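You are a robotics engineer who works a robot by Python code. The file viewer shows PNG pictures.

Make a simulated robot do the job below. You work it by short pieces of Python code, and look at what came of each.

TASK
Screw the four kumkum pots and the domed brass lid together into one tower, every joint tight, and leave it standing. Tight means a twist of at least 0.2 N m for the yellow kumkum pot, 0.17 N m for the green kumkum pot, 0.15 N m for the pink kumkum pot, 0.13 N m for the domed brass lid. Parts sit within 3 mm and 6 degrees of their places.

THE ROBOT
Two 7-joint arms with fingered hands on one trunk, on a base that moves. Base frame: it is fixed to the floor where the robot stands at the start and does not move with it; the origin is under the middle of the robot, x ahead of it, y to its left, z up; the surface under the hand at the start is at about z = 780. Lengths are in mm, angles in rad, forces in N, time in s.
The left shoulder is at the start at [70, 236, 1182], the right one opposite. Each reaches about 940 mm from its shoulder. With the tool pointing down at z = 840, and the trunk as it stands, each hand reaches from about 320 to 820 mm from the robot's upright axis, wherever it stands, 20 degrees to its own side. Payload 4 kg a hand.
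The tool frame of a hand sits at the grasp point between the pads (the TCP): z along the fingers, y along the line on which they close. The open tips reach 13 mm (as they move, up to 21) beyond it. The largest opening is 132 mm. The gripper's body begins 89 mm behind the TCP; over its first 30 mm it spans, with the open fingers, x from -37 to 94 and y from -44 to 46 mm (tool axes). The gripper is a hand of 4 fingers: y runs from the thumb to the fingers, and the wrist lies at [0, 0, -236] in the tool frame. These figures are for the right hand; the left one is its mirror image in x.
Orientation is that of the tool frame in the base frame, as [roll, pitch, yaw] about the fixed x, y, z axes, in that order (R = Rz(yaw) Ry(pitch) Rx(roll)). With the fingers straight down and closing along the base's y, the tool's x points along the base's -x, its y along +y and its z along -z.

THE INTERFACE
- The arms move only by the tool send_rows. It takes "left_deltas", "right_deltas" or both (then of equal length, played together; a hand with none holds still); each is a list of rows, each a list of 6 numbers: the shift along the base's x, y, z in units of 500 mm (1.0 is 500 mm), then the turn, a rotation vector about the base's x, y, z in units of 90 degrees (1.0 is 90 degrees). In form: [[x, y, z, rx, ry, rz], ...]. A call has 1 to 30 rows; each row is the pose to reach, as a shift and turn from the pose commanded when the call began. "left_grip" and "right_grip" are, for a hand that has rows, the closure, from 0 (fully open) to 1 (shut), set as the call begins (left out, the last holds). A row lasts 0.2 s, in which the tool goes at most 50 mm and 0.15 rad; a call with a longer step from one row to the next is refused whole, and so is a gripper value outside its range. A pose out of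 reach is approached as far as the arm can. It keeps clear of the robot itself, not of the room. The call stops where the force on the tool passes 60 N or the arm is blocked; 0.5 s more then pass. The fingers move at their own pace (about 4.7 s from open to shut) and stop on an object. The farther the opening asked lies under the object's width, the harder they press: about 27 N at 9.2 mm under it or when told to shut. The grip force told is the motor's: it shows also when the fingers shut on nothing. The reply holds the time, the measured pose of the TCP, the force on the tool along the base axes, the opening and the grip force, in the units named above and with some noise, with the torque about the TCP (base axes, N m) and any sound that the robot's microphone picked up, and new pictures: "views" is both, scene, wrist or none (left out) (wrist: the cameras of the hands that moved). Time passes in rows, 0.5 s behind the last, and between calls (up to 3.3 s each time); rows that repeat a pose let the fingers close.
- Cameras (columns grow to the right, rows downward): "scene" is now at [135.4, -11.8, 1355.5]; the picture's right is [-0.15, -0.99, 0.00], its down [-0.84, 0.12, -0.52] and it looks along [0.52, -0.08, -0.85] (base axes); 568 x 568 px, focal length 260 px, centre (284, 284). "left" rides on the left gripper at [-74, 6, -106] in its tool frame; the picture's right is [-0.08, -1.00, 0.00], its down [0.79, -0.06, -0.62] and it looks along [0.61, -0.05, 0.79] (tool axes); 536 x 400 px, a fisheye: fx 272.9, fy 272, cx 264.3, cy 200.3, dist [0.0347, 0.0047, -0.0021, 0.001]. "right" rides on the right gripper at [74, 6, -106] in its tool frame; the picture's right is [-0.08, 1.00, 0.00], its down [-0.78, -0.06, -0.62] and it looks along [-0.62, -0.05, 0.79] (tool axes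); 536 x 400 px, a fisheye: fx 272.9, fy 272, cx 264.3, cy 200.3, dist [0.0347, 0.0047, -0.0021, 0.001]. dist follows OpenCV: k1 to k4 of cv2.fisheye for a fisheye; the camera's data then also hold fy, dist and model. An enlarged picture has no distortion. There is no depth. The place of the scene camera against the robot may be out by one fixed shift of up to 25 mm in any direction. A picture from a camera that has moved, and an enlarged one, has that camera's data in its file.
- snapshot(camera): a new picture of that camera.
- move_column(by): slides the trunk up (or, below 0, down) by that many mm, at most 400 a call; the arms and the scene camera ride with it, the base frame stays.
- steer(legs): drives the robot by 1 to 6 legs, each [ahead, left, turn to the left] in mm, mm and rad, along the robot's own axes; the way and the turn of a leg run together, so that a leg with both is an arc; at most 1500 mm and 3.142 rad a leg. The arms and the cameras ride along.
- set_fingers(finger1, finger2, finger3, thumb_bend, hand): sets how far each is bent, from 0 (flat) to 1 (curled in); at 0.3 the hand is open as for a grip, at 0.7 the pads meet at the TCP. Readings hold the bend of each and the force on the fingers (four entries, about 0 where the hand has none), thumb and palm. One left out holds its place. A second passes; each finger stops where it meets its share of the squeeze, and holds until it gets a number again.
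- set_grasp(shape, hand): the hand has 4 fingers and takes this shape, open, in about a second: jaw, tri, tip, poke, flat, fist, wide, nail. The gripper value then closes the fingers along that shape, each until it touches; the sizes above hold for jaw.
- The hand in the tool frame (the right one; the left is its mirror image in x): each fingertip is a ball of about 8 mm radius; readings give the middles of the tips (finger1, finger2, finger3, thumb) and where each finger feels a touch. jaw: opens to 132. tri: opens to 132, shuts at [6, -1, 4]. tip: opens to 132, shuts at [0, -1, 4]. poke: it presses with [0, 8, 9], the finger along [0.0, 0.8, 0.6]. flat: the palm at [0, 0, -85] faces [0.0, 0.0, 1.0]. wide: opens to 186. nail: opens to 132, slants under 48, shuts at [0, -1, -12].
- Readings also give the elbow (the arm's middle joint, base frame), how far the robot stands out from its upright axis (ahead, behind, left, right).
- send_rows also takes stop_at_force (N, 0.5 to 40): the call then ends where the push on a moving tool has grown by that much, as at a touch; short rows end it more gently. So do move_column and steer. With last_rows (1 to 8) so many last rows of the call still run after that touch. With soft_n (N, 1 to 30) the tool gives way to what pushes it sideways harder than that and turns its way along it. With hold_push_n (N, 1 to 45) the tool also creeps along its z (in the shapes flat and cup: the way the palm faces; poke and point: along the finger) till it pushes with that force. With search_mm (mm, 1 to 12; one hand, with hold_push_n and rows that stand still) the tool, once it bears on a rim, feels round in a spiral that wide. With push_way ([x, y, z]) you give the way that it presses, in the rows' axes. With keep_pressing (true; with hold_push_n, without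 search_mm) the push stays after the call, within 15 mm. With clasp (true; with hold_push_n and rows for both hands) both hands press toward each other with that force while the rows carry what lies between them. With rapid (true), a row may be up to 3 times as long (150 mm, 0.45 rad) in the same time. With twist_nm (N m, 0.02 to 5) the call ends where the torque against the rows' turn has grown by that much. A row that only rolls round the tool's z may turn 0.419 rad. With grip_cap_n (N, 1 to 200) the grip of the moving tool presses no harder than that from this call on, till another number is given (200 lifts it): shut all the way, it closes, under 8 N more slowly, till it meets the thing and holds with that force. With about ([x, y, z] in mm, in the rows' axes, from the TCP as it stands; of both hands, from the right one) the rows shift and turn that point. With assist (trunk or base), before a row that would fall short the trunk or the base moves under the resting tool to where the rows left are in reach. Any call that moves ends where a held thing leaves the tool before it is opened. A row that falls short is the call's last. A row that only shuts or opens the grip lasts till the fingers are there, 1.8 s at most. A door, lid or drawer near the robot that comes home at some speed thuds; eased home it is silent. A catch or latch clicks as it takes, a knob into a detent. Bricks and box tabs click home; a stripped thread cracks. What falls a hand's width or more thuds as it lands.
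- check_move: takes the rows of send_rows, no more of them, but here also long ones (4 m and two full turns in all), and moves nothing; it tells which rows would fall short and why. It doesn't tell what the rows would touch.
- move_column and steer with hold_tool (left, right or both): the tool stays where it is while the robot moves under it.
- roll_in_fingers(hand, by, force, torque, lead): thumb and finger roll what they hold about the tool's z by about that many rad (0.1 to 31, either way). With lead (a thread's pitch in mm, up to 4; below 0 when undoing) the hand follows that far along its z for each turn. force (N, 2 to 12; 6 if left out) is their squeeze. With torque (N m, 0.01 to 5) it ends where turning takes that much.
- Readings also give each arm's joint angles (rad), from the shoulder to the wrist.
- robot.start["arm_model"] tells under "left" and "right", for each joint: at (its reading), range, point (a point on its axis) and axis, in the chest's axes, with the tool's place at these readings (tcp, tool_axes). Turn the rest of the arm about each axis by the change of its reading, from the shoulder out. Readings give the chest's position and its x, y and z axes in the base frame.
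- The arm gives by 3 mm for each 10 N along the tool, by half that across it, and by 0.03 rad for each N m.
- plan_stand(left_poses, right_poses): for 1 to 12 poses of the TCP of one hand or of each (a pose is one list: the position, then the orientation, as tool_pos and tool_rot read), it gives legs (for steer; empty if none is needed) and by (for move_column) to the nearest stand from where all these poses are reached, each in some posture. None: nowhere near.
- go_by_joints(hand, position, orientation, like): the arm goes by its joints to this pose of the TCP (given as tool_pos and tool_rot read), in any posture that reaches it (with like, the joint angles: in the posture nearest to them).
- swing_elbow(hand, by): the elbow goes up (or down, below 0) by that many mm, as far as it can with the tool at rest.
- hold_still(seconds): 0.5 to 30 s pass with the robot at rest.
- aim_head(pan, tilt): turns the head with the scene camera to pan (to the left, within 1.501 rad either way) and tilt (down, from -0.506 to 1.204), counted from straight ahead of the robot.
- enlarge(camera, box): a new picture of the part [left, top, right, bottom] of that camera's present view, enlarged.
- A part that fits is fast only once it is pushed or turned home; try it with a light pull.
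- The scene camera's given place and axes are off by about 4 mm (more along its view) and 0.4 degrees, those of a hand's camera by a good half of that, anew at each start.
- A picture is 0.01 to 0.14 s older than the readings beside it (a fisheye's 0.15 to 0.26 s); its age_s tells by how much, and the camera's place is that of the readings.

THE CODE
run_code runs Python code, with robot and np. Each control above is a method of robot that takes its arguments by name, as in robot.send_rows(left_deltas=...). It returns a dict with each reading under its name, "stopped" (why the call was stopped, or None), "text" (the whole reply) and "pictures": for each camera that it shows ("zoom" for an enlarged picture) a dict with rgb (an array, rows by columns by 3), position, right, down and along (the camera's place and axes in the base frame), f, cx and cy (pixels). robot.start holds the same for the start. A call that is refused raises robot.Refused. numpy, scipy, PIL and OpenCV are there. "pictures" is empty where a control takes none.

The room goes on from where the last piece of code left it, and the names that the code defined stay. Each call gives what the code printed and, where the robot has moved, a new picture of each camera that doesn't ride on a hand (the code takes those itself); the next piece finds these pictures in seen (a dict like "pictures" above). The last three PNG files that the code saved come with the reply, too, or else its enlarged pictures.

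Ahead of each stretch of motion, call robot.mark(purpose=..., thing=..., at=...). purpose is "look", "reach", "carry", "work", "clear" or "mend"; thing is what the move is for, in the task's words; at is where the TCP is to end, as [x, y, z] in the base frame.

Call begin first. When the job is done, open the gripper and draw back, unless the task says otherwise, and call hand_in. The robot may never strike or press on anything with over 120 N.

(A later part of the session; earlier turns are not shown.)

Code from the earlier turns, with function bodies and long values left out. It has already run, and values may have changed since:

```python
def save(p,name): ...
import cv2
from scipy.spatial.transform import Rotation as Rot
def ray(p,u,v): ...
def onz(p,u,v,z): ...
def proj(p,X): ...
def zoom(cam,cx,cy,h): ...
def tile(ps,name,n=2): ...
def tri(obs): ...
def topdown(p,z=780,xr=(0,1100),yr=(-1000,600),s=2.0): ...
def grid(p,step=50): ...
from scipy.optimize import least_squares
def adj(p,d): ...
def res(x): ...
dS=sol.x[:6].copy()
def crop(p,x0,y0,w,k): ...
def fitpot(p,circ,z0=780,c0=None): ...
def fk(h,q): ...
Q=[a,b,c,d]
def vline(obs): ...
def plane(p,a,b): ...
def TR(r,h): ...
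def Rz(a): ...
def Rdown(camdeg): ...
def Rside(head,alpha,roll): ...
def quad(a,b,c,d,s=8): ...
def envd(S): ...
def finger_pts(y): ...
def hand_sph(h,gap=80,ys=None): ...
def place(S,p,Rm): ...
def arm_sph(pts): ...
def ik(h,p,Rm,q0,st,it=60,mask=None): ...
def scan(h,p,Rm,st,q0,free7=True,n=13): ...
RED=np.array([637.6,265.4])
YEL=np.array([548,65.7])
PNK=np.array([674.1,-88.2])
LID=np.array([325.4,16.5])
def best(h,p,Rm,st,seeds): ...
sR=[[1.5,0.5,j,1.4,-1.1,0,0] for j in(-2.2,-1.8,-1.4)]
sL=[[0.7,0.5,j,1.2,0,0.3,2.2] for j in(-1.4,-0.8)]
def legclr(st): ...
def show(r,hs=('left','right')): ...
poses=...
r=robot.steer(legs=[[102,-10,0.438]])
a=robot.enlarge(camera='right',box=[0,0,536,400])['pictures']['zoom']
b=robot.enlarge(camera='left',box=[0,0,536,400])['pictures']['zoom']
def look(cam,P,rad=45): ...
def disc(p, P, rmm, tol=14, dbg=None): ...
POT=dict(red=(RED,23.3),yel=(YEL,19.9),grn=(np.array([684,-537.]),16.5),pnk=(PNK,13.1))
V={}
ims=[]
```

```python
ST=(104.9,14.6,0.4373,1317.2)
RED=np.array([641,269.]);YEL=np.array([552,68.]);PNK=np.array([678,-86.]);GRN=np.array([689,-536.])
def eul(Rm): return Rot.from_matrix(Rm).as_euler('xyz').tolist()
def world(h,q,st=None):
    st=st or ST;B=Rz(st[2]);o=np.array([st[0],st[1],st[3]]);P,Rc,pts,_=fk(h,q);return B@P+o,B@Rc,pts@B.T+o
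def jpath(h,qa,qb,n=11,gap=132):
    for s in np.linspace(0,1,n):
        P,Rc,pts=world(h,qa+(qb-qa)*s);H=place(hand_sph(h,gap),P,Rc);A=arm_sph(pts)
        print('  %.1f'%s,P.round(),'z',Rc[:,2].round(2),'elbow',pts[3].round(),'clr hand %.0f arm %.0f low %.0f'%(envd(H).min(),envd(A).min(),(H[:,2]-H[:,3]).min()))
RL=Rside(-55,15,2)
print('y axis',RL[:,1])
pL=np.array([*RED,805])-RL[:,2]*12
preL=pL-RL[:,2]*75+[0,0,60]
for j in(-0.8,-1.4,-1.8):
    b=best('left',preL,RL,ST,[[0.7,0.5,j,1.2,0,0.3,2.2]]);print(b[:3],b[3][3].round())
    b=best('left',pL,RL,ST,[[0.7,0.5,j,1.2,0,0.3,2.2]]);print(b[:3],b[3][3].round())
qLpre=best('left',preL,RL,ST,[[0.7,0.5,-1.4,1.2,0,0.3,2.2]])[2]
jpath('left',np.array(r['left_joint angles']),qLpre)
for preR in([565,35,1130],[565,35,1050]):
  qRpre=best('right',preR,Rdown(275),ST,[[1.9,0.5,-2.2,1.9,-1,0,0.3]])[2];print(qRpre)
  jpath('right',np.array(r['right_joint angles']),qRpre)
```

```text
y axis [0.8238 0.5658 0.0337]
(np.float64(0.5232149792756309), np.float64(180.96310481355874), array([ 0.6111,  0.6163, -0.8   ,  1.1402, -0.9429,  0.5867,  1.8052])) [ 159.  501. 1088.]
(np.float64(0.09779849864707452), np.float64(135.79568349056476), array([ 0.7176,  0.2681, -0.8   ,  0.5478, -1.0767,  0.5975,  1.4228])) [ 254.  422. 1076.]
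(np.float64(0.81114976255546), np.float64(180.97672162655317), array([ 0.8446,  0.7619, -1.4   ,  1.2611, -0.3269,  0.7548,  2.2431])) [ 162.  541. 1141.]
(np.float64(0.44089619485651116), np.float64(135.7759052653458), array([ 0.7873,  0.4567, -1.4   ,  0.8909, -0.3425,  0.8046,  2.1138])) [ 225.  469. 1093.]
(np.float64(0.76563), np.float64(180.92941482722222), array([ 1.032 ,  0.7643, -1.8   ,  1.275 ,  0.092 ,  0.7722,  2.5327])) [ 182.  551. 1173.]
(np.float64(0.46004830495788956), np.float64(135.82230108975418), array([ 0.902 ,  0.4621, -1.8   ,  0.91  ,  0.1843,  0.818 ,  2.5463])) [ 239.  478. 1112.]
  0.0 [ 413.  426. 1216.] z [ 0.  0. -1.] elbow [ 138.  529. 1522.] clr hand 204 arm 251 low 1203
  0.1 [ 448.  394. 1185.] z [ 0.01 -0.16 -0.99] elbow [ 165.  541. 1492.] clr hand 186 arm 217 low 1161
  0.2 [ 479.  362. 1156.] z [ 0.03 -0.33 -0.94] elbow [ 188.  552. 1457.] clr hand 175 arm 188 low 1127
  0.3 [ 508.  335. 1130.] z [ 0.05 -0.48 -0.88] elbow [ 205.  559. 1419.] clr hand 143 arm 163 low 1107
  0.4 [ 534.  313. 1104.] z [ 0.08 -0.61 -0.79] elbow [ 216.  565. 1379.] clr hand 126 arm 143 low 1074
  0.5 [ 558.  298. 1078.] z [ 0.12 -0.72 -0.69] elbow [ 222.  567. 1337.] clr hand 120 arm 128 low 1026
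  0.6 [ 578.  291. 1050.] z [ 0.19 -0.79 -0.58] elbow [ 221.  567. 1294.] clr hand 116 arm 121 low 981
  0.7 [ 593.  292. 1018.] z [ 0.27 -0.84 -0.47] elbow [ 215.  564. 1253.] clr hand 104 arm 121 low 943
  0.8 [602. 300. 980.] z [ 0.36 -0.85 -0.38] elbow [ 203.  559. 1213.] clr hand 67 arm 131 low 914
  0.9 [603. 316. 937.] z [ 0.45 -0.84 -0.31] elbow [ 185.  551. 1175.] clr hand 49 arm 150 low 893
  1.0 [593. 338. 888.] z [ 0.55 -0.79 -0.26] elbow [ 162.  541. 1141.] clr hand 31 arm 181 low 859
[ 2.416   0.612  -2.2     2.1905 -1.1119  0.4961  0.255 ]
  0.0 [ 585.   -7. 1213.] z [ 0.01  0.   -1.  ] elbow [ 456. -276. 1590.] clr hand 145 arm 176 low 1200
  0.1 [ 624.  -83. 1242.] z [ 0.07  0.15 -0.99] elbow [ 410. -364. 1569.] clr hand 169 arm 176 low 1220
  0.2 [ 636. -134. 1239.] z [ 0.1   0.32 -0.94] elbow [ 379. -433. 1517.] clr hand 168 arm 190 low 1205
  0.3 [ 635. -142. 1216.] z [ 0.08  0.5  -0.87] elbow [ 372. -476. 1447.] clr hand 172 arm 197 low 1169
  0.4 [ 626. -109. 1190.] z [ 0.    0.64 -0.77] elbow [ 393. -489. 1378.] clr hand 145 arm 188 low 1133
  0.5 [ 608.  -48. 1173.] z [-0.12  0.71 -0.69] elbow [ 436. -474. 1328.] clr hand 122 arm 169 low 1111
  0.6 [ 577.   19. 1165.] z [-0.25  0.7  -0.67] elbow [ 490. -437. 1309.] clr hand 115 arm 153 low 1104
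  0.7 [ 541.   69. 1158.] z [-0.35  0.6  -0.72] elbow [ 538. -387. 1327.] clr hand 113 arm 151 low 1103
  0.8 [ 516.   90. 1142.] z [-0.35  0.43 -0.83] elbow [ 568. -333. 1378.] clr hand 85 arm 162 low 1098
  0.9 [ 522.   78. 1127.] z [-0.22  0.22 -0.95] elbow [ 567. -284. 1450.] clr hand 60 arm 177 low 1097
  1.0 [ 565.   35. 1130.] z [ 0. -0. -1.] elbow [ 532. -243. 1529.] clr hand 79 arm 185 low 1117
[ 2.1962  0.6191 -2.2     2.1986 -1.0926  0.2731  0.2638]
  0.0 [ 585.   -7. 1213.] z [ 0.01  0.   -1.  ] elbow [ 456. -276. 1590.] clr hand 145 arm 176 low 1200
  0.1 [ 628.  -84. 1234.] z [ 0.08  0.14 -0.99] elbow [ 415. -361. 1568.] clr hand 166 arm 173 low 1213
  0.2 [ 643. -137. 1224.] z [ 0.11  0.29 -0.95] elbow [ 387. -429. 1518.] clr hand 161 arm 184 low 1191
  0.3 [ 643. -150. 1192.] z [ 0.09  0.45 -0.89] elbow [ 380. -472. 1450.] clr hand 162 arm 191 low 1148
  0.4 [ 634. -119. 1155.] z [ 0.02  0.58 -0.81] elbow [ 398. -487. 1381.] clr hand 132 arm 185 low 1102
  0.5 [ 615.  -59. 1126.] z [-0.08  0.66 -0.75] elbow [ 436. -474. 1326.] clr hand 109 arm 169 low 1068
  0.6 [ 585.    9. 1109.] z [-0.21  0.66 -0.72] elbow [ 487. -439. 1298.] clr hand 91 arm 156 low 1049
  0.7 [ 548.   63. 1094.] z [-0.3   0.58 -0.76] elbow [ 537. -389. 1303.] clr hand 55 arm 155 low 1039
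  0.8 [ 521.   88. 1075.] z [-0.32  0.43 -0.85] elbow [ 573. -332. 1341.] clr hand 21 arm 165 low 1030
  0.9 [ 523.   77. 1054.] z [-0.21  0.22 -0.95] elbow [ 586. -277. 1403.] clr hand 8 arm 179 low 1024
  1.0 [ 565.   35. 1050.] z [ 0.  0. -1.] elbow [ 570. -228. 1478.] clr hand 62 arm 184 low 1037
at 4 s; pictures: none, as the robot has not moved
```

```python
preL=pL-RL[:,2]*80+[0,0,80]
qLpre=best('left',preL,RL,ST,[[0.7,0.5,-1.4,1.2,0,0.3,2.2]])[2]
robot.mark(purpose='reach',thing='red kumkum pot',at=pL.round().tolist())
r=robot.go_by_joints(hand='left',position=preL.tolist(),orientation=eul(RL),like=qLpre.tolist());show(r,['left'])
r=robot.set_grasp(shape='tip',hand='left');show(r,['left']);print(r['left_fingertips'],preL,eul(RL))
s=robot.snapshot(camera='left')['pictures']['left']
z=look('left',[*RED,805],50);cc,rr_,er,E=disc(z,[*RED,820],23.5);print(cc,rr_,er);V['left2','red']=z;z['c']=cc;z['r']=rr_
tile([s,z],'a.png')
```

```text
t 10.5 stopped: None base [104.1, 11.3, 0.442] chest [104.8, 14.8, 1317.2]
  left pos [590.4, 341.8, 907.7] rot [3.02, 1.305, 2.054] F [0.0, -0.2, 0.9] M [-0.03, 0.02, 0.04] gap 131.8 gf 0.1
    q [0.841, 0.806, -1.333, 1.337, -0.391, 0.721, 2.239] elbow [152.9, 547.5, 1146.4] ff [0.1, 0.1, 0.0, 0.0, 0.1, 0.0] bend [0.3, 0.3, 0.3, 0.3]
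t 11.4 stopped: None base [104.1, 11.3, 0.442] chest [104.7, 14.7, 1317.2]
  left pos [590.3, 341.9, 907.5] rot [3.02, 1.305, 2.056] F [-0.5, 0.6, -0.3] M [0.01, -0.05, 0.03] gap 131.8 gf 0.0
    q [0.841, 0.806, -1.333, 1.337, -0.391, 0.723, 2.239] elbow [152.9, 547.5, 1146.4] ff [0.1, 0.1, 0.0, 0.0, 0.1, 0.0] bend [0.04, 0.3, 0.04, 0.24]
[[-22.1, 100.2, -9.6], [-0.1, 73.8, 4.9], [23.0, 100.5, -9.7], [0.2, -76.5, 3.1]] [590.029  341.7941 908.8114] [3.012075062200101, 1.3067330363984588, 2.0475479759067166]
[637.2696 267.7254 820.    ] 23.058747316040968 0.03879719137443338
at 11 s; pictures: scene, a.png
```

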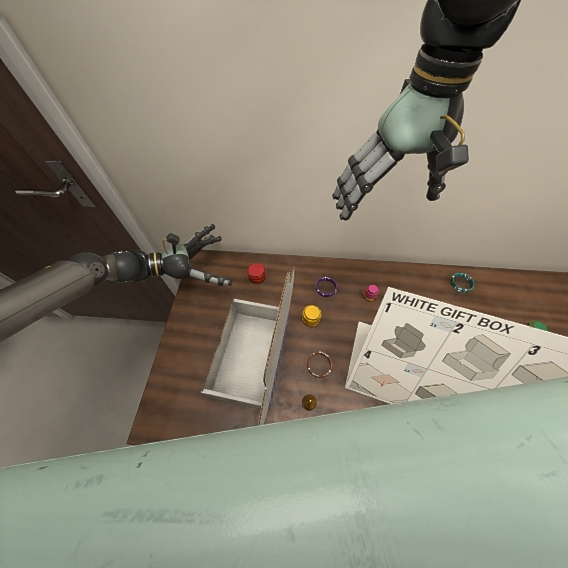

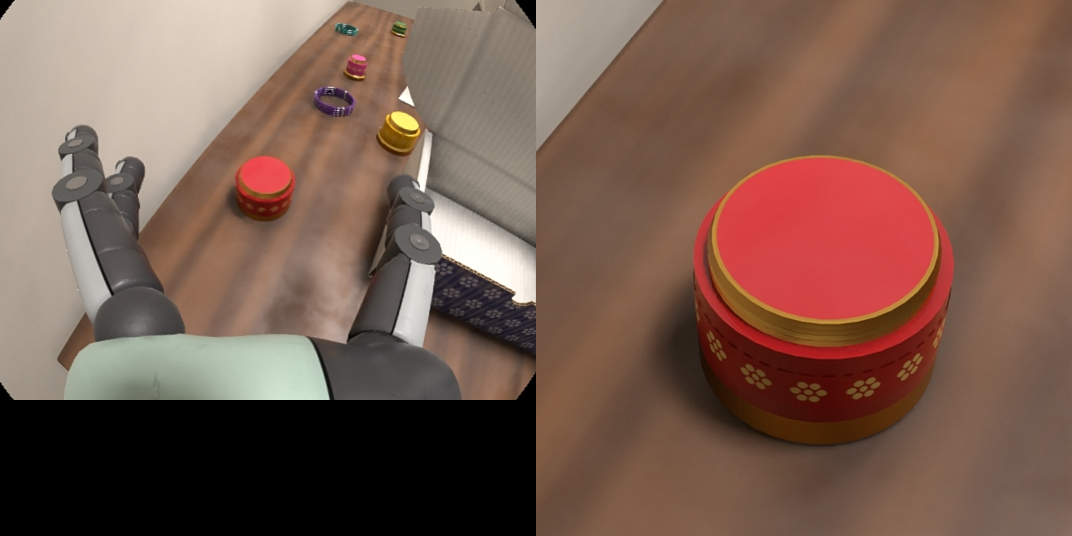

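```python
from scipy.interpolate import PchipInterpolator
CMD={'left':(preL.copy(),RL.copy()),'right':TR(r,'right')}
LOG=[]
def deltas(h,poses):
    p0,R0_=CMD[h]
    return [[*((np.array(p)-p0)/500),*(Rot.from_matrix(Rm@R0_.T).as_rotvec()/(np.pi/2))] for p,Rm in poses]
def send(h,rows,grip=None,**kw):
    global r
    rows=[[float(x) for x in row] for row in rows]
    a={h+'_deltas':rows}
    if grip is not None:a[h+'_grip']=float(grip)
    r=robot.send_rows(**a,**kw);LOG.append(r)
    if r['stopped'] or 'hold_push_n' in kw or 'soft_n' in kw: CMD[h]=TR(r,h)
    else:
        p0,R0_=CMD[h];d=np.array(rows[-1]);Rd=Rot.from_rotvec(d[3:]*np.pi/2).as_matrix();ab=np.array(kw.get('about',[0,0,0.]))
        CMD[h]=(p0+d[:3]*500+ab-Rd@ab,Rd@R0_)
    return r
def curve(P,n):
    P=np.array(P,float);d=np.r_[0,np.cumsum(np.linalg.norm(np.diff(P[:,:3],axis=0),axis=1)+1e-6)];f=PchipInterpolator(d/d[-1],P)
    s=np.linspace(0,1,n+1)[1:];s=0.5*s+0.5*(3*s**2-2*s**3);return f(s)
REDL=np.array([638.2,266.3])
pL=np.array([*REDL,804])-RL[:,2]*11+RL[:,1]*1
mid=pL-RL[:,2]*22+[0,0,4]
P=curve([preL,pL-RL[:,2]*50+[0,0,30],mid],6)
for p in P: 
    H=place(hand_sph('left',ys=[100,74,100,76]),p,RL);print(p.round(),envd(H).min().round(),(H[:,2]-H[:,3]).min().round())
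send('left',deltas('left',[(p,RL) for p in P]),grip=0.33);show(r,['left']);print(r['left_fingertips'],CMD['left'][0])
s=robot.snapshot(camera='left')['pictures']['left']
z=look('left',[*REDL,805],50);cc,rr_,er,E=disc(z,[*REDL,820],23.5);print(cc,rr_,er);V['left3','red']=z;z['c']=cc;z['r']=rr_
print('scaled',z['position']+(cc-z['position'])*23.45/rr_)
tile([s,z,look('scene',[*REDL,805],130)],'a.png')
```

```text
[592. 337. 896.] 36.0 873.0
[596. 330. 879.] 26.0 855.0
[602. 320. 860.] 21.0 836.0
[608. 310. 841.] 24.0 818.0
[615. 300. 826.] 29.0 803.0
[621. 293. 817.] 25.0 793.0
t 13.1 stopped: None base [104.1, 11.3, 0.442] chest [105.2, 14.3, 1317.2]
  left pos [620.8, 292.5, 818.0] rot [3.02, 1.305, 2.054] F [0.4, 0.0, 1.2] M [0.02, 0.01, -0.03] gap 87.3 gf 0.0
    q [0.784, 0.536, -1.391, 0.99, -0.346, 0.787, 2.124] elbow [205.3, 490.6, 1099.5] ff [0.1, 0.0, 0.0, 0.0, 0.0, 0.0] bend [0.03, 0.45, 0.03, 0.42]
[[-22.1, 100.2, -9.6], [-0.2, 50.0, 4.8], [23.0, 100.5, -9.7], [0.3, -54.5, 4.6]] [620.7408 292.9768 816.5747]
[627.247  256.0647 820.    ] 3.578597758476678 0.3637856935287147
scaled [ 918.4771 -333.8437  299.6983]
at 13 s; pictures: scene, a.png
```

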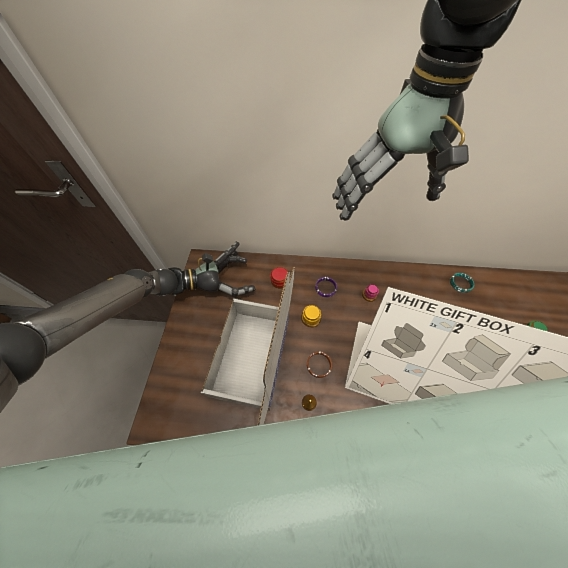

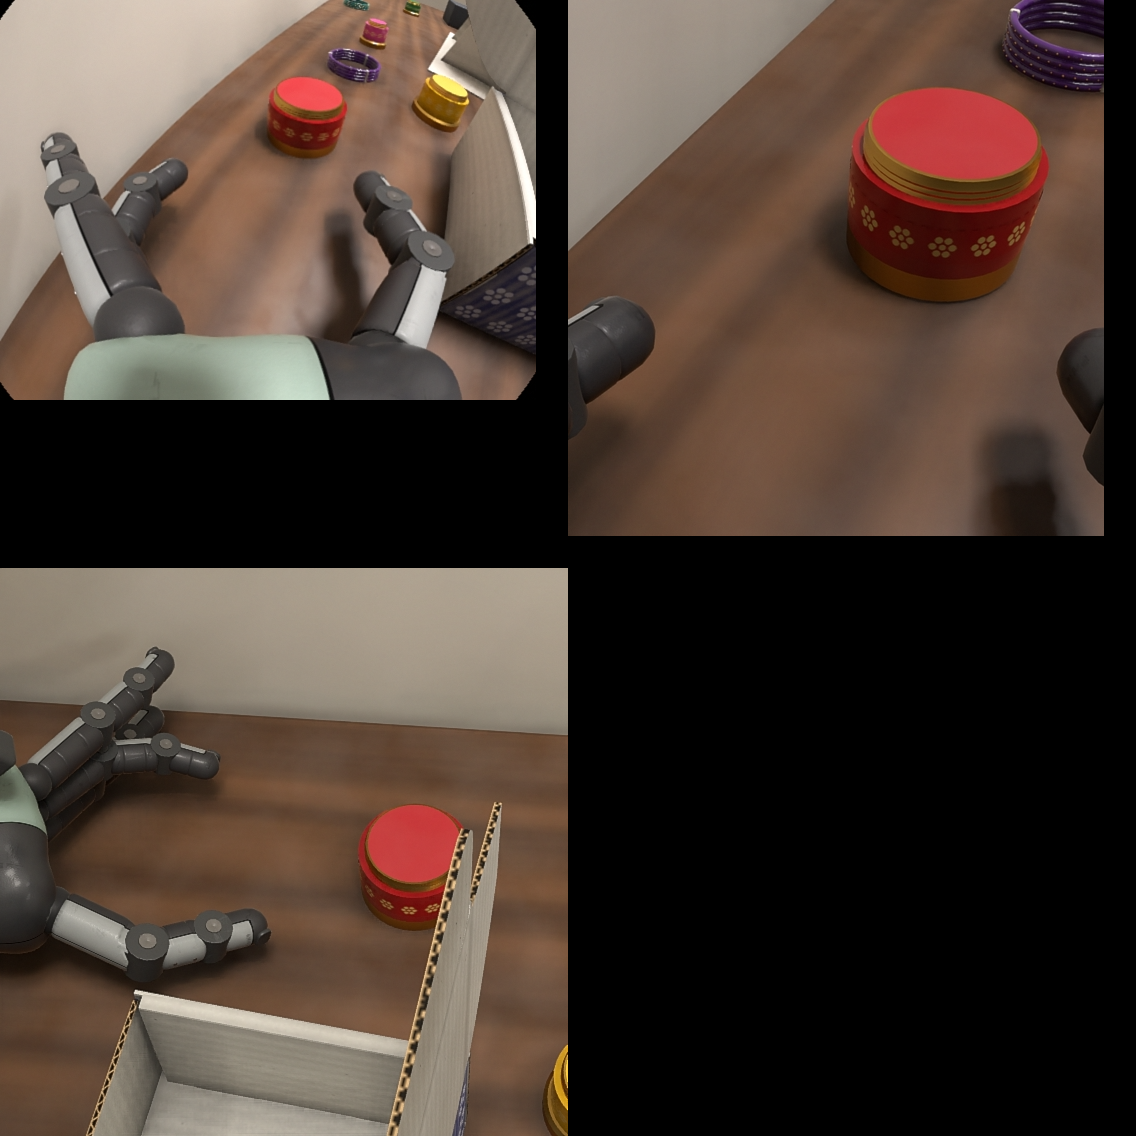

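```python
print(r['text'])
z=V['left3','red'];seed=onz(z,953-568,135,818);cc,rr_,er,E=disc(z,seed,23.5);print(cc,rr_,er,'scaled',z['position']+(cc-z['position'])*23.45/rr_)
RED=cc[:2]+[2,2];POT['red']=(RED,23.5);POT['yel']=(YEL,20);POT['pnk']=(PNK,13);POT['grn']=(GRN,16.5)
ims=[]
for cam in('scene','right'):
    for k,(c,rm) in POT.items():
        z=look(cam,[*c,808],70);im=z['rgb'].copy()
        cc,rr_,er,E=disc(z,[*(c+[4,3]),820],rm);print(cam,k,cc.round(1),round(rr_,2),round(er,2),'before',V[cam,k]['c'].round(1));z['c']=cc;z['r']=rr_;V[cam+'2',k]=z
        ims.append(cv2.resize(im,(380,380)))
tile(ims,'a.png',4)
```

```text
t: 13.1
left_tool_pos: [620.8, 292.5, 818.0]
left_tool_rot: [3.02, 1.305, 2.054]
left_wrist_force: [0.4, 0.0, 1.2]
left_moment: [0.02, 0.01, -0.03]
left_finger_gap: 87.3
left_gripper_force: 0.0
left_shape: tip
left_bend: [0.03, 0.45, 0.03, 0.42]
left_finger forces: [0.1, 0.0, 0.0, 0.0, 0.0, 0.0]
left_fingertips: [[-22.1, 100.2, -9.6], [-0.2, 50.0, 4.8], [23.0, 100.5, -9.7], [0.3, -54.5, 4.6]]
left_joint angles: [0.784, 0.536, -1.391, 0.99, -0.346, 0.787, 2.124]
left_elbow: [205.3, 490.6, 1099.5]
right_tool_pos: [587.0, -6.6, 1209.4]
right_tool_rot: [-3.141, 0.0, -2.704]
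right_wrist_force: [0.4, 0.4, 0.0]
right_moment: [0.0, -0.02, 0.01]
right_finger_gap: 131.8
right_gripper_force: 0.2
right_shape: jaw
right_bend: [0.3, 0.3, 0.3, 0.3]
right_finger forces: [0.0, 0.1, 0.0, 0.1, 0.0, 0.0]
right_fingertips: [[23.3, 74.1, 4.9], [-0.4, 74.2, 4.7], [-23.3, 73.6, 5.5], [-0.6, -75.3, 3.9]]
right_joint angles: [-0.361, 2.552, 0.686, 2.145, -1.031, 0.749, 1.321]
right_elbow: [452.8, -277.6, 1587.6]
left joints allow a turn about the tool's z of: [6.283, -1.92]
trunk travel left (down, up): [-797.0, 143.0]
robot x, y, heading: [104.1, 11.3, 0.442]
stands out: [698.0, 288.0, 460.0, 493.0]
chest position: [105.2, 14.3, 1317.2]
chest axes: [[0.9059, 0.4235, -0.0033], [-0.4235, 0.9059, 0.0001], [0.003, 0.0013, 1.0]]
head pan, tilt: [-0.147, 1.018]
[642.0552 206.7348 818.    ] 22.460059327422645 0.11834915921070532 scaled [645.0195 199.8782 813.782 ]
scene red [655.1 199.8 820. ] 23.87 0.04 before [649.1 275.7 820. ]
scene yel [556.6  72.9 820. ] 20.32 0.02 before [556.6  73.  820. ]
scene grn [ 693.  -537.8  820. ] 16.65 0.05 before [ 693.1 -537.7  820. ]
scene pnk [684.3 -83.4 820. ] 13.11 0.02 before [684.3 -83.3 820. ]
right red [650.6 206.  820. ] 23.76 0.02 before [645.7 271.  820. ]
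right yel [554.2  68.7 820. ] 20.42 0.12 before [554.8  69.7 820. ]
right grn [ 690.9 -540.3  820. ] 16.12 0.13 before [ 691.8 -538.6  820. ]
right pnk [681.2 -87.2 820. ] 13.04 0.02 before [681.8 -85.7 820. ]
at 13 s; pictures: a.png
```

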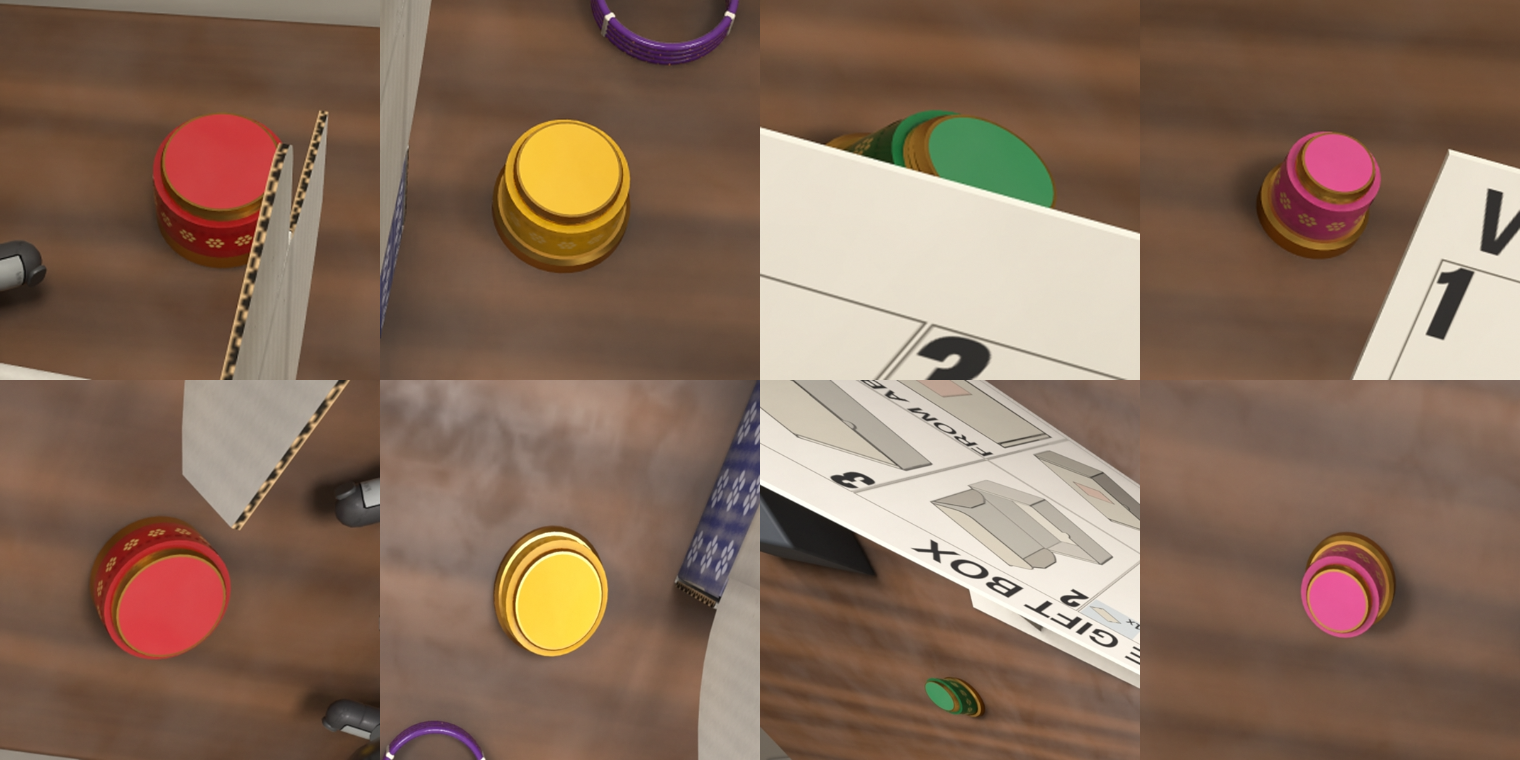

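```python
r=robot.hold_still(seconds=0.5);print(r['t'])
ims=[]
for cam in('scene','right','left'):
    z=look(cam,[648,195,808],80);im=z['rgb'].astype(int)
    m=((im[:,:,0]>170)&(im[:,:,1]<90)&(im[:,:,2]<100)).astype(np.uint8);dt=cv2.distanceTransform(m,cv2.DIST_L2,3);v,u=np.unravel_index(dt.argmax(),dt.shape)
    cc,rr_,er,E=disc(z,onz(z,u,v,820),23.5);print(cam,z['age_s'],cc.round(1),round(rr_,2),round(er,2),'scaled',z['position']+(cc-z['position'])*23.45/rr_);ims.append(z)
tile(ims,'a.png',3)
```

```text
13.6
scene 0.031 [655.1 199.9 820. ] 23.84 0.04 scaled [648.0858 197.5466 830.976 ]
right 0.204 [651.7 194.9 820. ] 23.75 0.01 scaled [649.982  191.9806 826.2905]
left 0.206 [641.7 198.3 820. ] 21.96 0.15 scaled [646.3004 187.096  813.6   ]
at 14 s; pictures: scene, a.png
```

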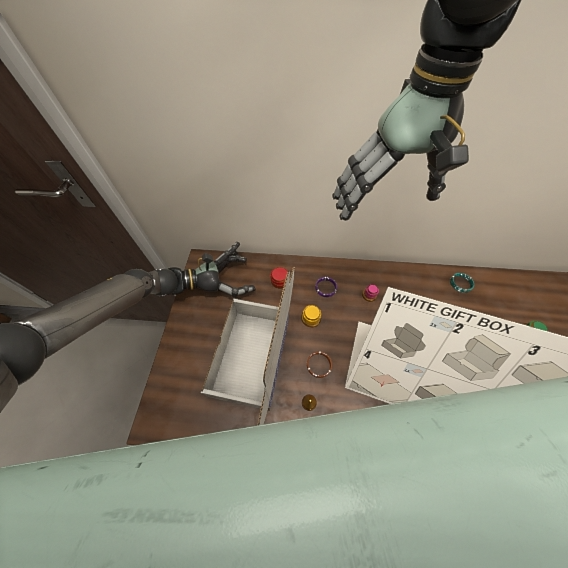

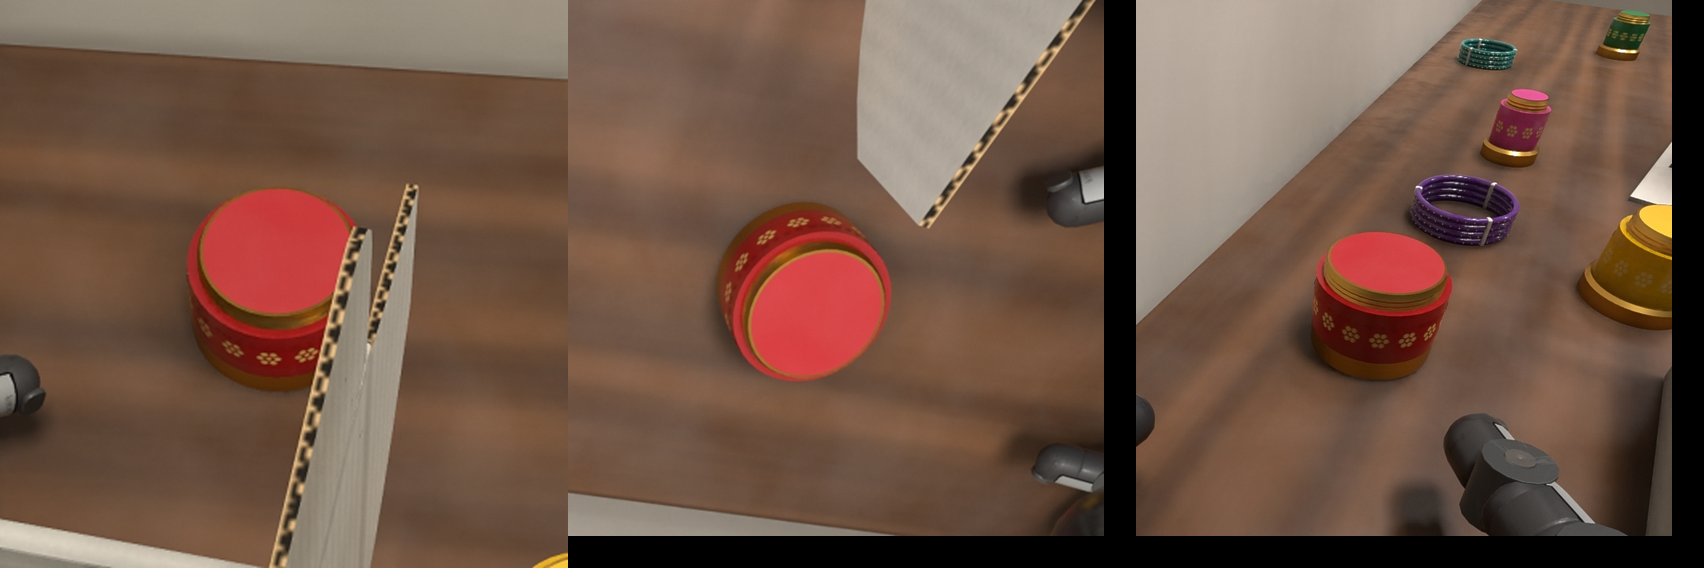

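```python
def tipviews(h,idx,rad=22):
    p,Rm=TR(r,h);out=[]
    for i in idx:
        T=p+Rm@np.array(r[h+'_fingertips'][i]);z=look(h,T,rad);im=z['rgb'].copy()
        d=T-z['position'];D=np.linalg.norm(d);d/=D;a=np.cross(d,[0,0,1.]);a/=np.linalg.norm(a);b=np.cross(d,a)
        for t in np.linspace(0,2*np.pi,60):
            u,v=proj(z,T+8*(a*np.cos(t)+b*np.sin(t)))[0];cv2.circle(im,(int(u),int(v)),1,(0,255,0),-1)
        z['im']=im;z['T']=T;out.append(z)
    return out
TV=tipviews('left',[1,3,0]);tile([z['im'] for z in TV],'a.png',3)
```

```text
at 14 s; pictures: a.png
```

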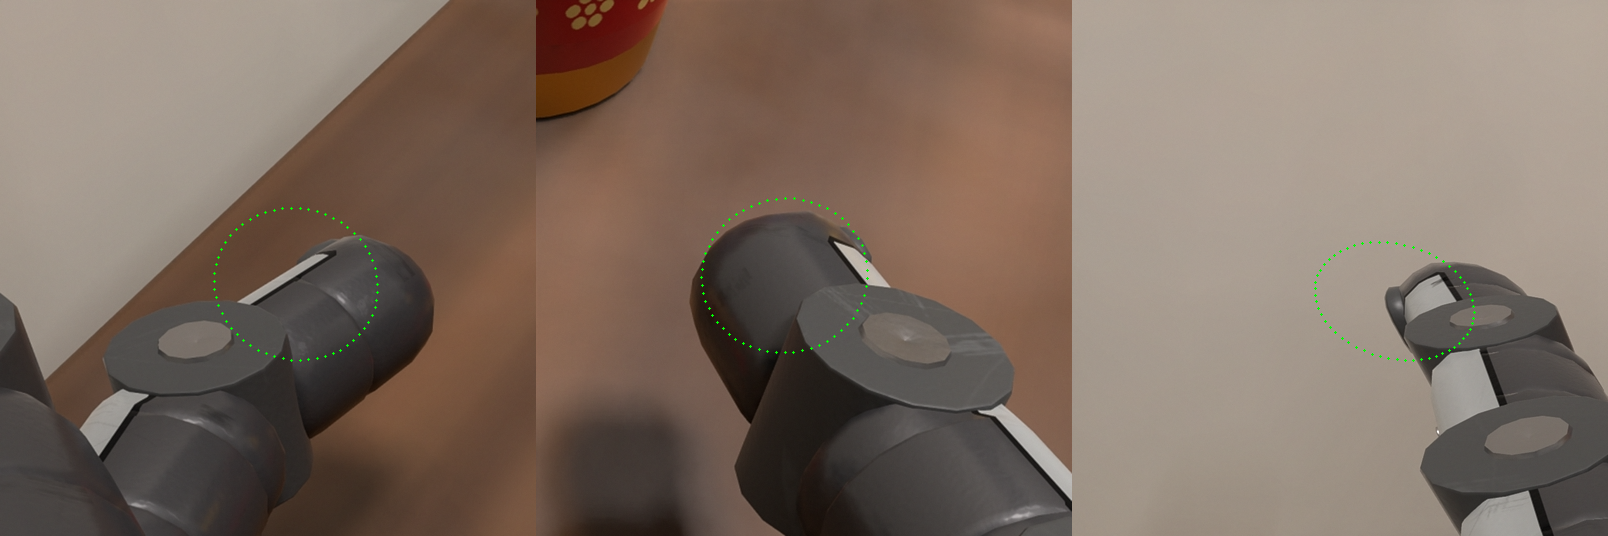

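```python
def cadj(p,d):
    # d: shift and turn in the camera's own axes (right, down, along)
    q=dict(p);B=np.c_[p['right'],p['down'],p['along']];q['position']=np.array(p['position'])+B@d[:3]
    B2=B@Rot.from_rotvec(d[3:6]).as_matrix();q['right'],q['down'],q['along']=B2.T;return q
def edge(z,c,rm):
    cc,rr_,er,E=disc(z,c,rm);W=np.array([onz(z,u,v,cc[2]) for u,v in E]);ok=abs(np.hypot(*(W-cc)[:,:2].T)-rr_)<0.6
    return E[ok]
z3=ims[2];zp=look('left',[*PNK,810],35);zy=look('left',[*YEL,810],45)
def seedof(z,P): return onz(z,*proj(cadj(z,np.array([0,-2,-6,0,0,0.])),P)[0],P[2])
obsL=[(V['left','red'],0,0),(V['left2','red'],0,0),(z3,1,0),(V['left','pnk'],2,1),(zp,2,1),(zy,3,2)]
C0=np.array([[638,266],[644,190],[675,-88],[548,66.]]);R0s=[23.5,13,20]
EL=[edge(z,seedof(z,[*C0[i],819]),R0s[j]) for z,i,j in obsL];print([len(E) for E in EL])
def resL(x):
    o=[];C=x[7:15].reshape(4,2)
    for (z,i,j),E in zip(obsL,EL):
        q=cadj(z,x[:6]);W=np.array([onz(q,u,v,x[6])[:2] for u,v in E[::2]]);D=np.linalg.norm(np.r_[C[i],820]-z['position'])
        A=np.c_[2*W,np.ones(len(W))];s=np.linalg.lstsq(A,(W**2).sum(1),rcond=None)[0];rad=np.sqrt(s[2]+s[:2]@s[:2])
        o+=list((s[:2]-C[i])/(0.7+0.002*D*D/(z['position'][2]-820)))+[(rad-x[15+j])/(0.05+0.0002*D)]
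    for z,uv in zip(TV,[(357,311),(233,287),(384,320)]): o+=list((proj(cadj(z,x[:6]),z['T'])[0]-uv)/7)
    return np.r_[o,x[:3]/[2.5,2.5,4],x[3:6]/0.004,(C[1]-C[0]-[6,-75.3])/0.5]
sL_=least_squares(resL,np.r_[np.zeros(6),820,C0.ravel(),R0s],loss='soft_l1');print(sL_.x,sL_.fun.round(1));cL=sL_.x[:6].copy()
```

```text
[48, 48, 48, 48, 48, 48]
[ -2.0797  -0.7655  -7.4636   0.0002   0.0006   0.0023 818.8696 640.75   266.1476 646.7249 190.7541 677.0268 -89.6919 547.7592  63.8371  23.7585
  12.8533  19.9047] [ 0.5  0.7 -0.8 -0.2  0.1  2.3 -0.2 -0.7 -0.6  0.1  0.2  0.8 -0.3 -0.4 -0.5 -0.   0.  -0.  -2.  -1.4  0.7 -0.   0.5  0.3 -0.8 -0.3 -1.9  0.1  0.2
  0.6 -0.1 -0.2]
at 14 s; pictures: 125_zoom.png, 127_zoom.png
```

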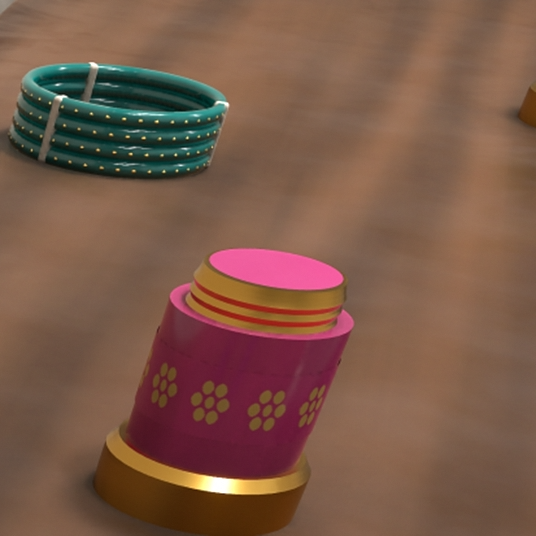

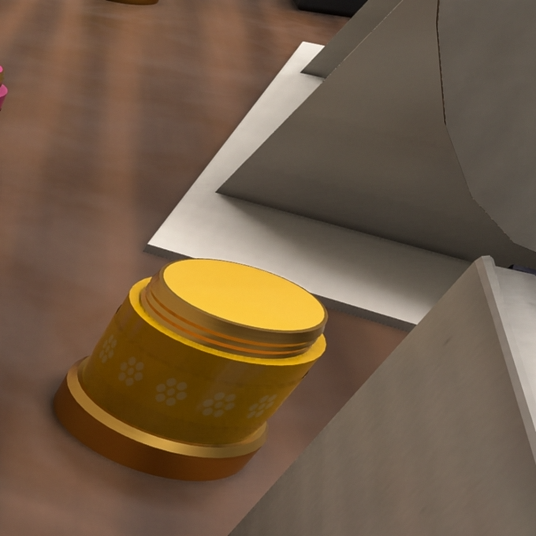

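```python
from scipy.spatial.transform import Slerp
def slerp(Ra_,Rb_,s): return Rot.from_rotvec(Rot.from_matrix(Rb_@Ra_.T).as_rotvec()*s).as_matrix()@Ra_
REDL=np.array([646.7,190.8]);RL2=Rside(-60,15,2)
pL=np.array([*REDL,803.5])-RL2[:,2]*4+RL2[:,1]*1.5
P=curve([CMD['left'][0],pL-RL2[:,2]*40,pL],7)
poses_=[(p,slerp(RL,RL2,min(1,(i+1)/4))) for i,p in enumerate(P)]
for p,Rm in poses_:
    H=place(hand_sph('left',ys=[100,52,100,56]),p,Rm);print(p.round(),envd(H).min().round(),(H[:,2]-H[:,3]).min().round(),(np.hypot(*(H[:,:2]-REDL).T)-H[:,3]-29).min().round(1))
c=robot.check_move(left_deltas=deltas('left',poses_));print(c['text'])
```

```text
[621. 282. 817.] 27.0 793.0 49.8
[622. 266. 816.] 28.0 793.0 41.5
[624. 249. 816.] 29.0 792.0 33.8
[626. 231. 815.] 30.0 791.0 28.3
[631. 216. 813.] 28.0 789.0 17.9
[640. 203. 808.] 23.0 784.0 15.2
[646. 195. 805.] 18.0 781.0 16.7
every row is in reach
left fingertips at the last pose, as now bent (base frame): [[730.0, 246.0, 832.0], [694.0, 216.0, 805.0], [726.0, 257.0, 788.0], [601.0, 165.0, 802.0]]
at 14 s; pictures: scene
```

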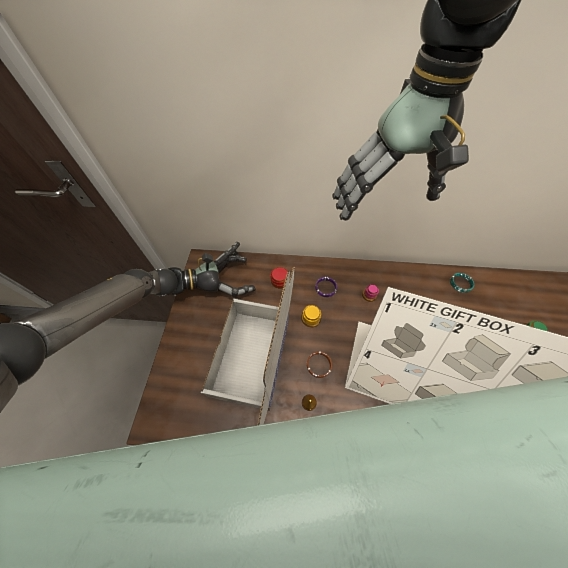

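```python
poses_=[(p+[0,0,0.8],Rm) for p,Rm in poses_]
robot.mark(purpose='reach',thing='red kumkum pot',at=pL.round().tolist())
send('left',deltas('left',poses_),grip=0.40);show(r,['left']);print(r['left_fingertips'],CMD['left'][0])
def top(cam,P,rm,cal,rad=45):
    z=cadj(look(cam,np.array(P)-[0,0,12],rad),cal);cc,rr_,er,E=disc(z,P,rm)
    print(cam,'top',cc.round(1),'r %.2f err %.2f'%(rr_,er),'scaled',(z['position']+(cc-z['position'])*rm/rr_).round(1));z['c']=cc;z['r']=rr_;z['E']=E;return z
def tipsW(h,rr=None):
    rr=rr or r;p,Rm=TR(rr,h);return np.array(rr[h+'_fingertips'])@Rm.T+p
z=top('left',[*REDL,819],23.7,cL,60);print(tipsW('left'))
tile([robot.snapshot(camera='left')['pictures']['left'],z,look('right',[*REDL,805],80)],'a.png',3)
```

```text
t 16.1 stopped: None base [104.1, 11.3, 0.44] chest [104.8, 14.2, 1316.8]
  left pos [645.6, 195.4, 803.6] rot [3.003, 1.308, 1.952] F [0.1, -0.4, 0.0] M [0.01, 0.01, 0.01] gap 78.2 gf 0.0
    q [0.796, 0.337, -1.424, 0.883, -0.368, 0.745, 2.079] elbow [248.4, 435.2, 1084.7] ff [0.0, 0.0, 0.0, 0.0, 0.0, 0.0] bend [0.02, 0.46, 0.01, 0.47]
[[-23.5, 100.9, -10.9], [-0.3, 47.1, 4.6], [22.8, 101.7, -11.8], [-1.0, -48.7, 4.6]] [646.0732 194.8839 805.3858]
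left top [647.  191.8 819. ] r 24.23 err 0.03 scaled [646.1 193.5 821. ]
[[730.3463 248.5228 832.7188]
 [688.8178 214.6678 804.3965]
 [726.1315 260.8339 788.2687]
 [605.5696 167.3366 801.6343]]
at 16 s; pictures: scene, a.png
```

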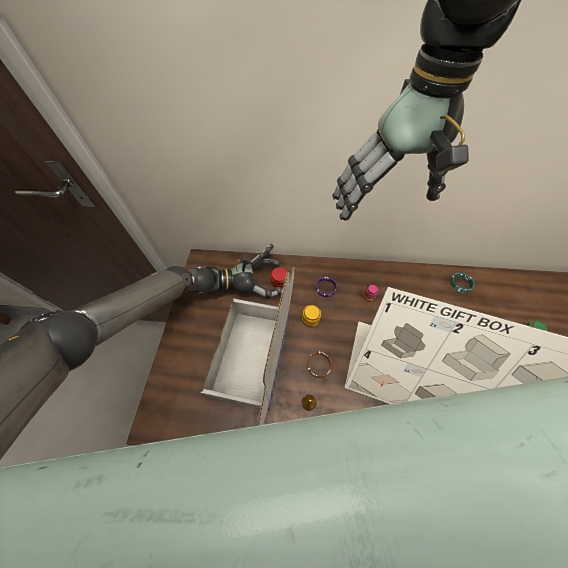

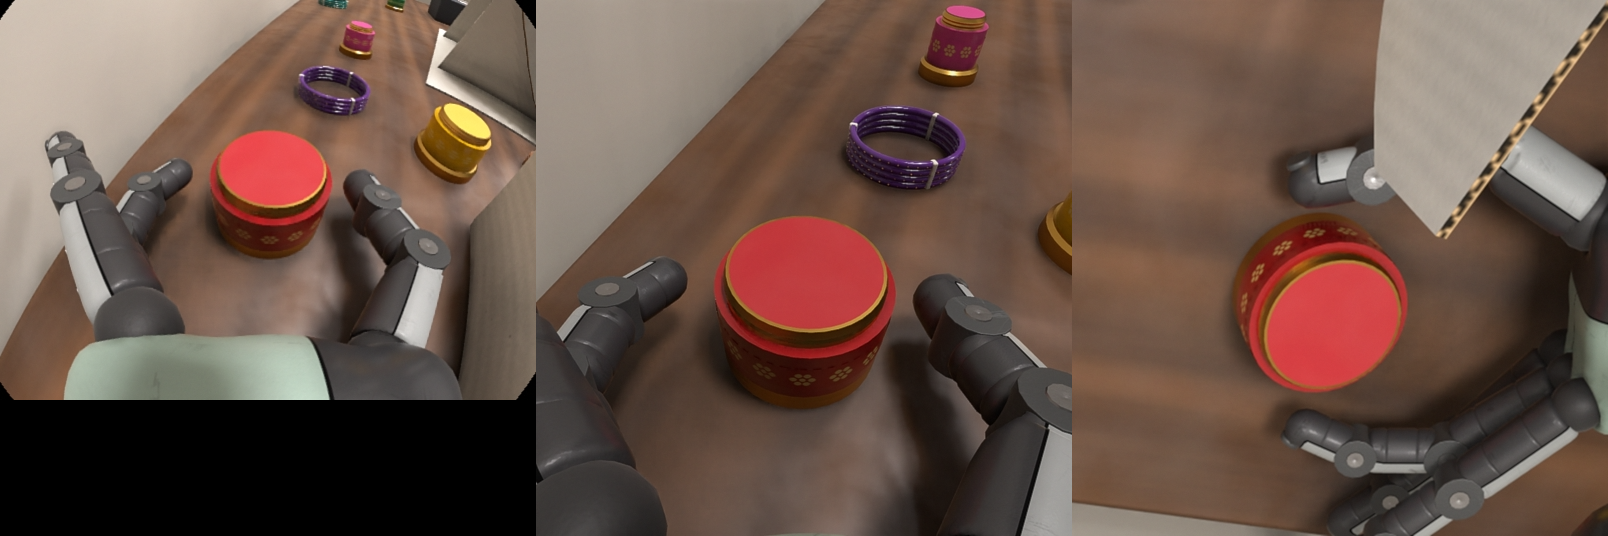

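```python
Z6=[0,0,0,0,0,0]
send('left',[Z6],grip=1.0,grip_cap_n=20);print(r['text'][:900]);print(tipsW('left'))
z=top('left',[*REDL,820],23.7,cL,60)
tile([z,look('right',[*REDL,805],80)],'a.png',2)
```

```text
t: 18.2
left_tool_pos: [645.7, 195.4, 803.9]
left_tool_rot: [2.995, 1.307, 1.945]
left_wrist_force: [0.5, -0.2, 0.4]
left_mean force: [0.12, -0.13, -0.1]
left_moment: [0.07, -0.08, 0.01]
left_finger_gap: 51.2
left_gripper_force: 19.9
left_shape: tip
left_bend: [0.12, 0.56, 0.11, 0.53]
left_finger forces: [0.0, 18.2, 1.0, 0.0, 18.7, 0.0]
left_fingertips: [[-23.1, 90.7, -3.8], [0.1, 30.9, 5.0], [22.3, 92.2, -3.5], [0.1, -37.1, 3.7]]
left_touch: [-, [0.1, 26.3, 3.4], [29.6, 92.1, -2.0], [0.0, -31.2, 3.1]]
left_joint angles: [0.796, 0.337, -1.424, 0.885, -0.368, 0.744, 2.079]
left_elbow: [248.4, 435.2, 1084.7]
right_tool_pos: [586.3, -6.2, 1209.6]
right_tool_rot: [3.141, 0.0, -2.704]
right_wrist_force: [0.3, -0.2, 0.5]
right_mean force: [0.01, -0.01, -0.02]
right_moment: [0.04, 0.0, 0.0]
right_finger_gap: 131.8
right_gripper_force: 0.1
right_shape: jaw
right_bend: [0.3, 0.3, 0.3, 0.3]
right_
[[724.9013 237.6718 830.6356]
 [674.9762 206.476  803.6906]
 [722.0236 249.1792 786.7859]
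 [615.2353 174.0473 801.436 ]]
left top [645.7 191.2 820. ] r 24.30 err 0.03 scaled [644.8 193.2 822.2]
at 18 s; pictures: scene, a.png
```

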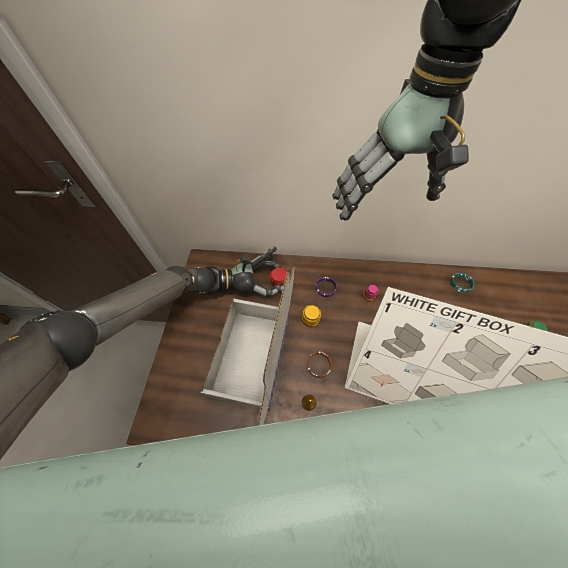

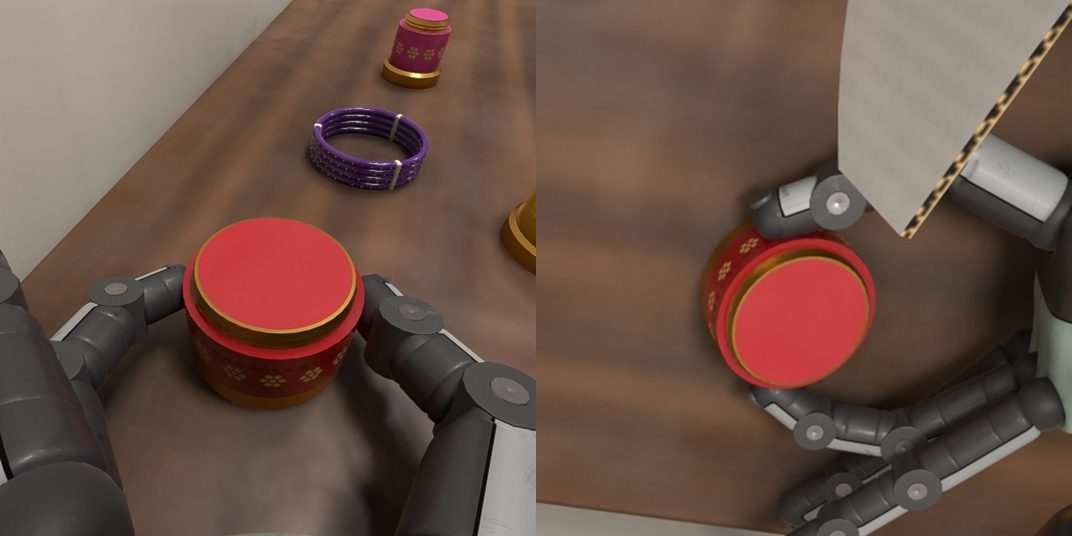

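```python
p0=CMD['left'][0].copy();d=np.array([624-645.1,268-190.5,0])
robot.mark(purpose='carry',thing='red kumkum pot',at=(p0+d).round().tolist())
P=[p0+d*s+[0,0,h] for s,h in((0.03,4),(0.18,6),(0.42,6),(0.68,6),(0.9,5),(1,2.5))]
send('left',deltas('left',[(p,RL2) for p in P]));show(r,['left'])
send('left',[[0,0,-k*0.7/500,0,0,0] for k in range(1,9)],stop_at_force=2.5);print(r['text'][:800]);print(tipsW('left'))
REDL=tipsW('left')[[1,3],:2].mean(0)
z=top('left',[*REDL,820],24.2,cL,60)
tile([z,look('right',[*REDL,805],60),look('scene',[*REDL,800],60)],'a.png',3)
```

```text
t 19.9 stopped: None base [104.1, 11.3, 0.44] chest [104.7, 14.6, 1317.3]
  left pos [624.5, 274.5, 807.8] rot [3.001, 1.308, 1.95] F [-0.9, 0.4, -1.7] M [0.01, 0.0, 0.01] gap 51.2 gf 20.1
    q [0.838, 0.447, -1.487, 0.862, -0.344, 0.888, 2.11] elbow [232.1, 469.8, 1099.8] ff [0.0, 18.2, 0.0, 0.0, 18.7, 0.0] bend [0.21, 0.56, 0.25, 0.53]
t: 21.6
left_tool_pos: [624.8, 273.5, 806.1]
left_tool_rot: [2.981, 1.309, 1.93]
left_wrist_force: [-0.8, 0.0, 0.9]
left_moment: [0.11, -0.11, 0.01]
left_finger_gap: 51.2
left_gripper_force: 19.9
left_shape: tip
left_bend: [0.21, 0.56, 0.26, 0.53]
left_finger forces: [0.0, 18.2, 2.1, 0.1, 18.7, 0.1]
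left_fingertips: [[-22.6, 82.7, 2.3], [0.1, 30.9, 5.0], [22.7, 78.1, 3.5], [0.1, -37.1, 3.7]]
left_touch: [-, [0.1, 25.8, 2.1], [29.0, 78.0, 5.1], [0.3, -30.9, 3.0]]
left_joint angles: [0.838, 0.438, -1.491, 0.846, -0.34, 0.895, 2.103]
left_elbow: [234.4, 467.6, 1101.7]
right_tool_pos: [586.2, -6.0, 1209.6]
right_tool_rot: [-3.141, 0.0, -2.704]
right_wrist_force: [-0.6, 0.1, -0.4]
right_moment: [0.07, 0.01, -0.03]
right_finger_gap: 131.8
right_gripper_force: 0.1
right_shape: jaw
right_bend: [0.
[[699.9068 306.7558 830.7649]
 [654.0932 284.5326 806.0048]
 [692.366  314.4668 786.5115]
 [594.3141 252.191  803.5227]]
left top [623.8 268.3 820. ] r 24.38 err 0.08 scaled [623.5 268.9 820.6]
at 22 s; pictures: scene, a.png
```

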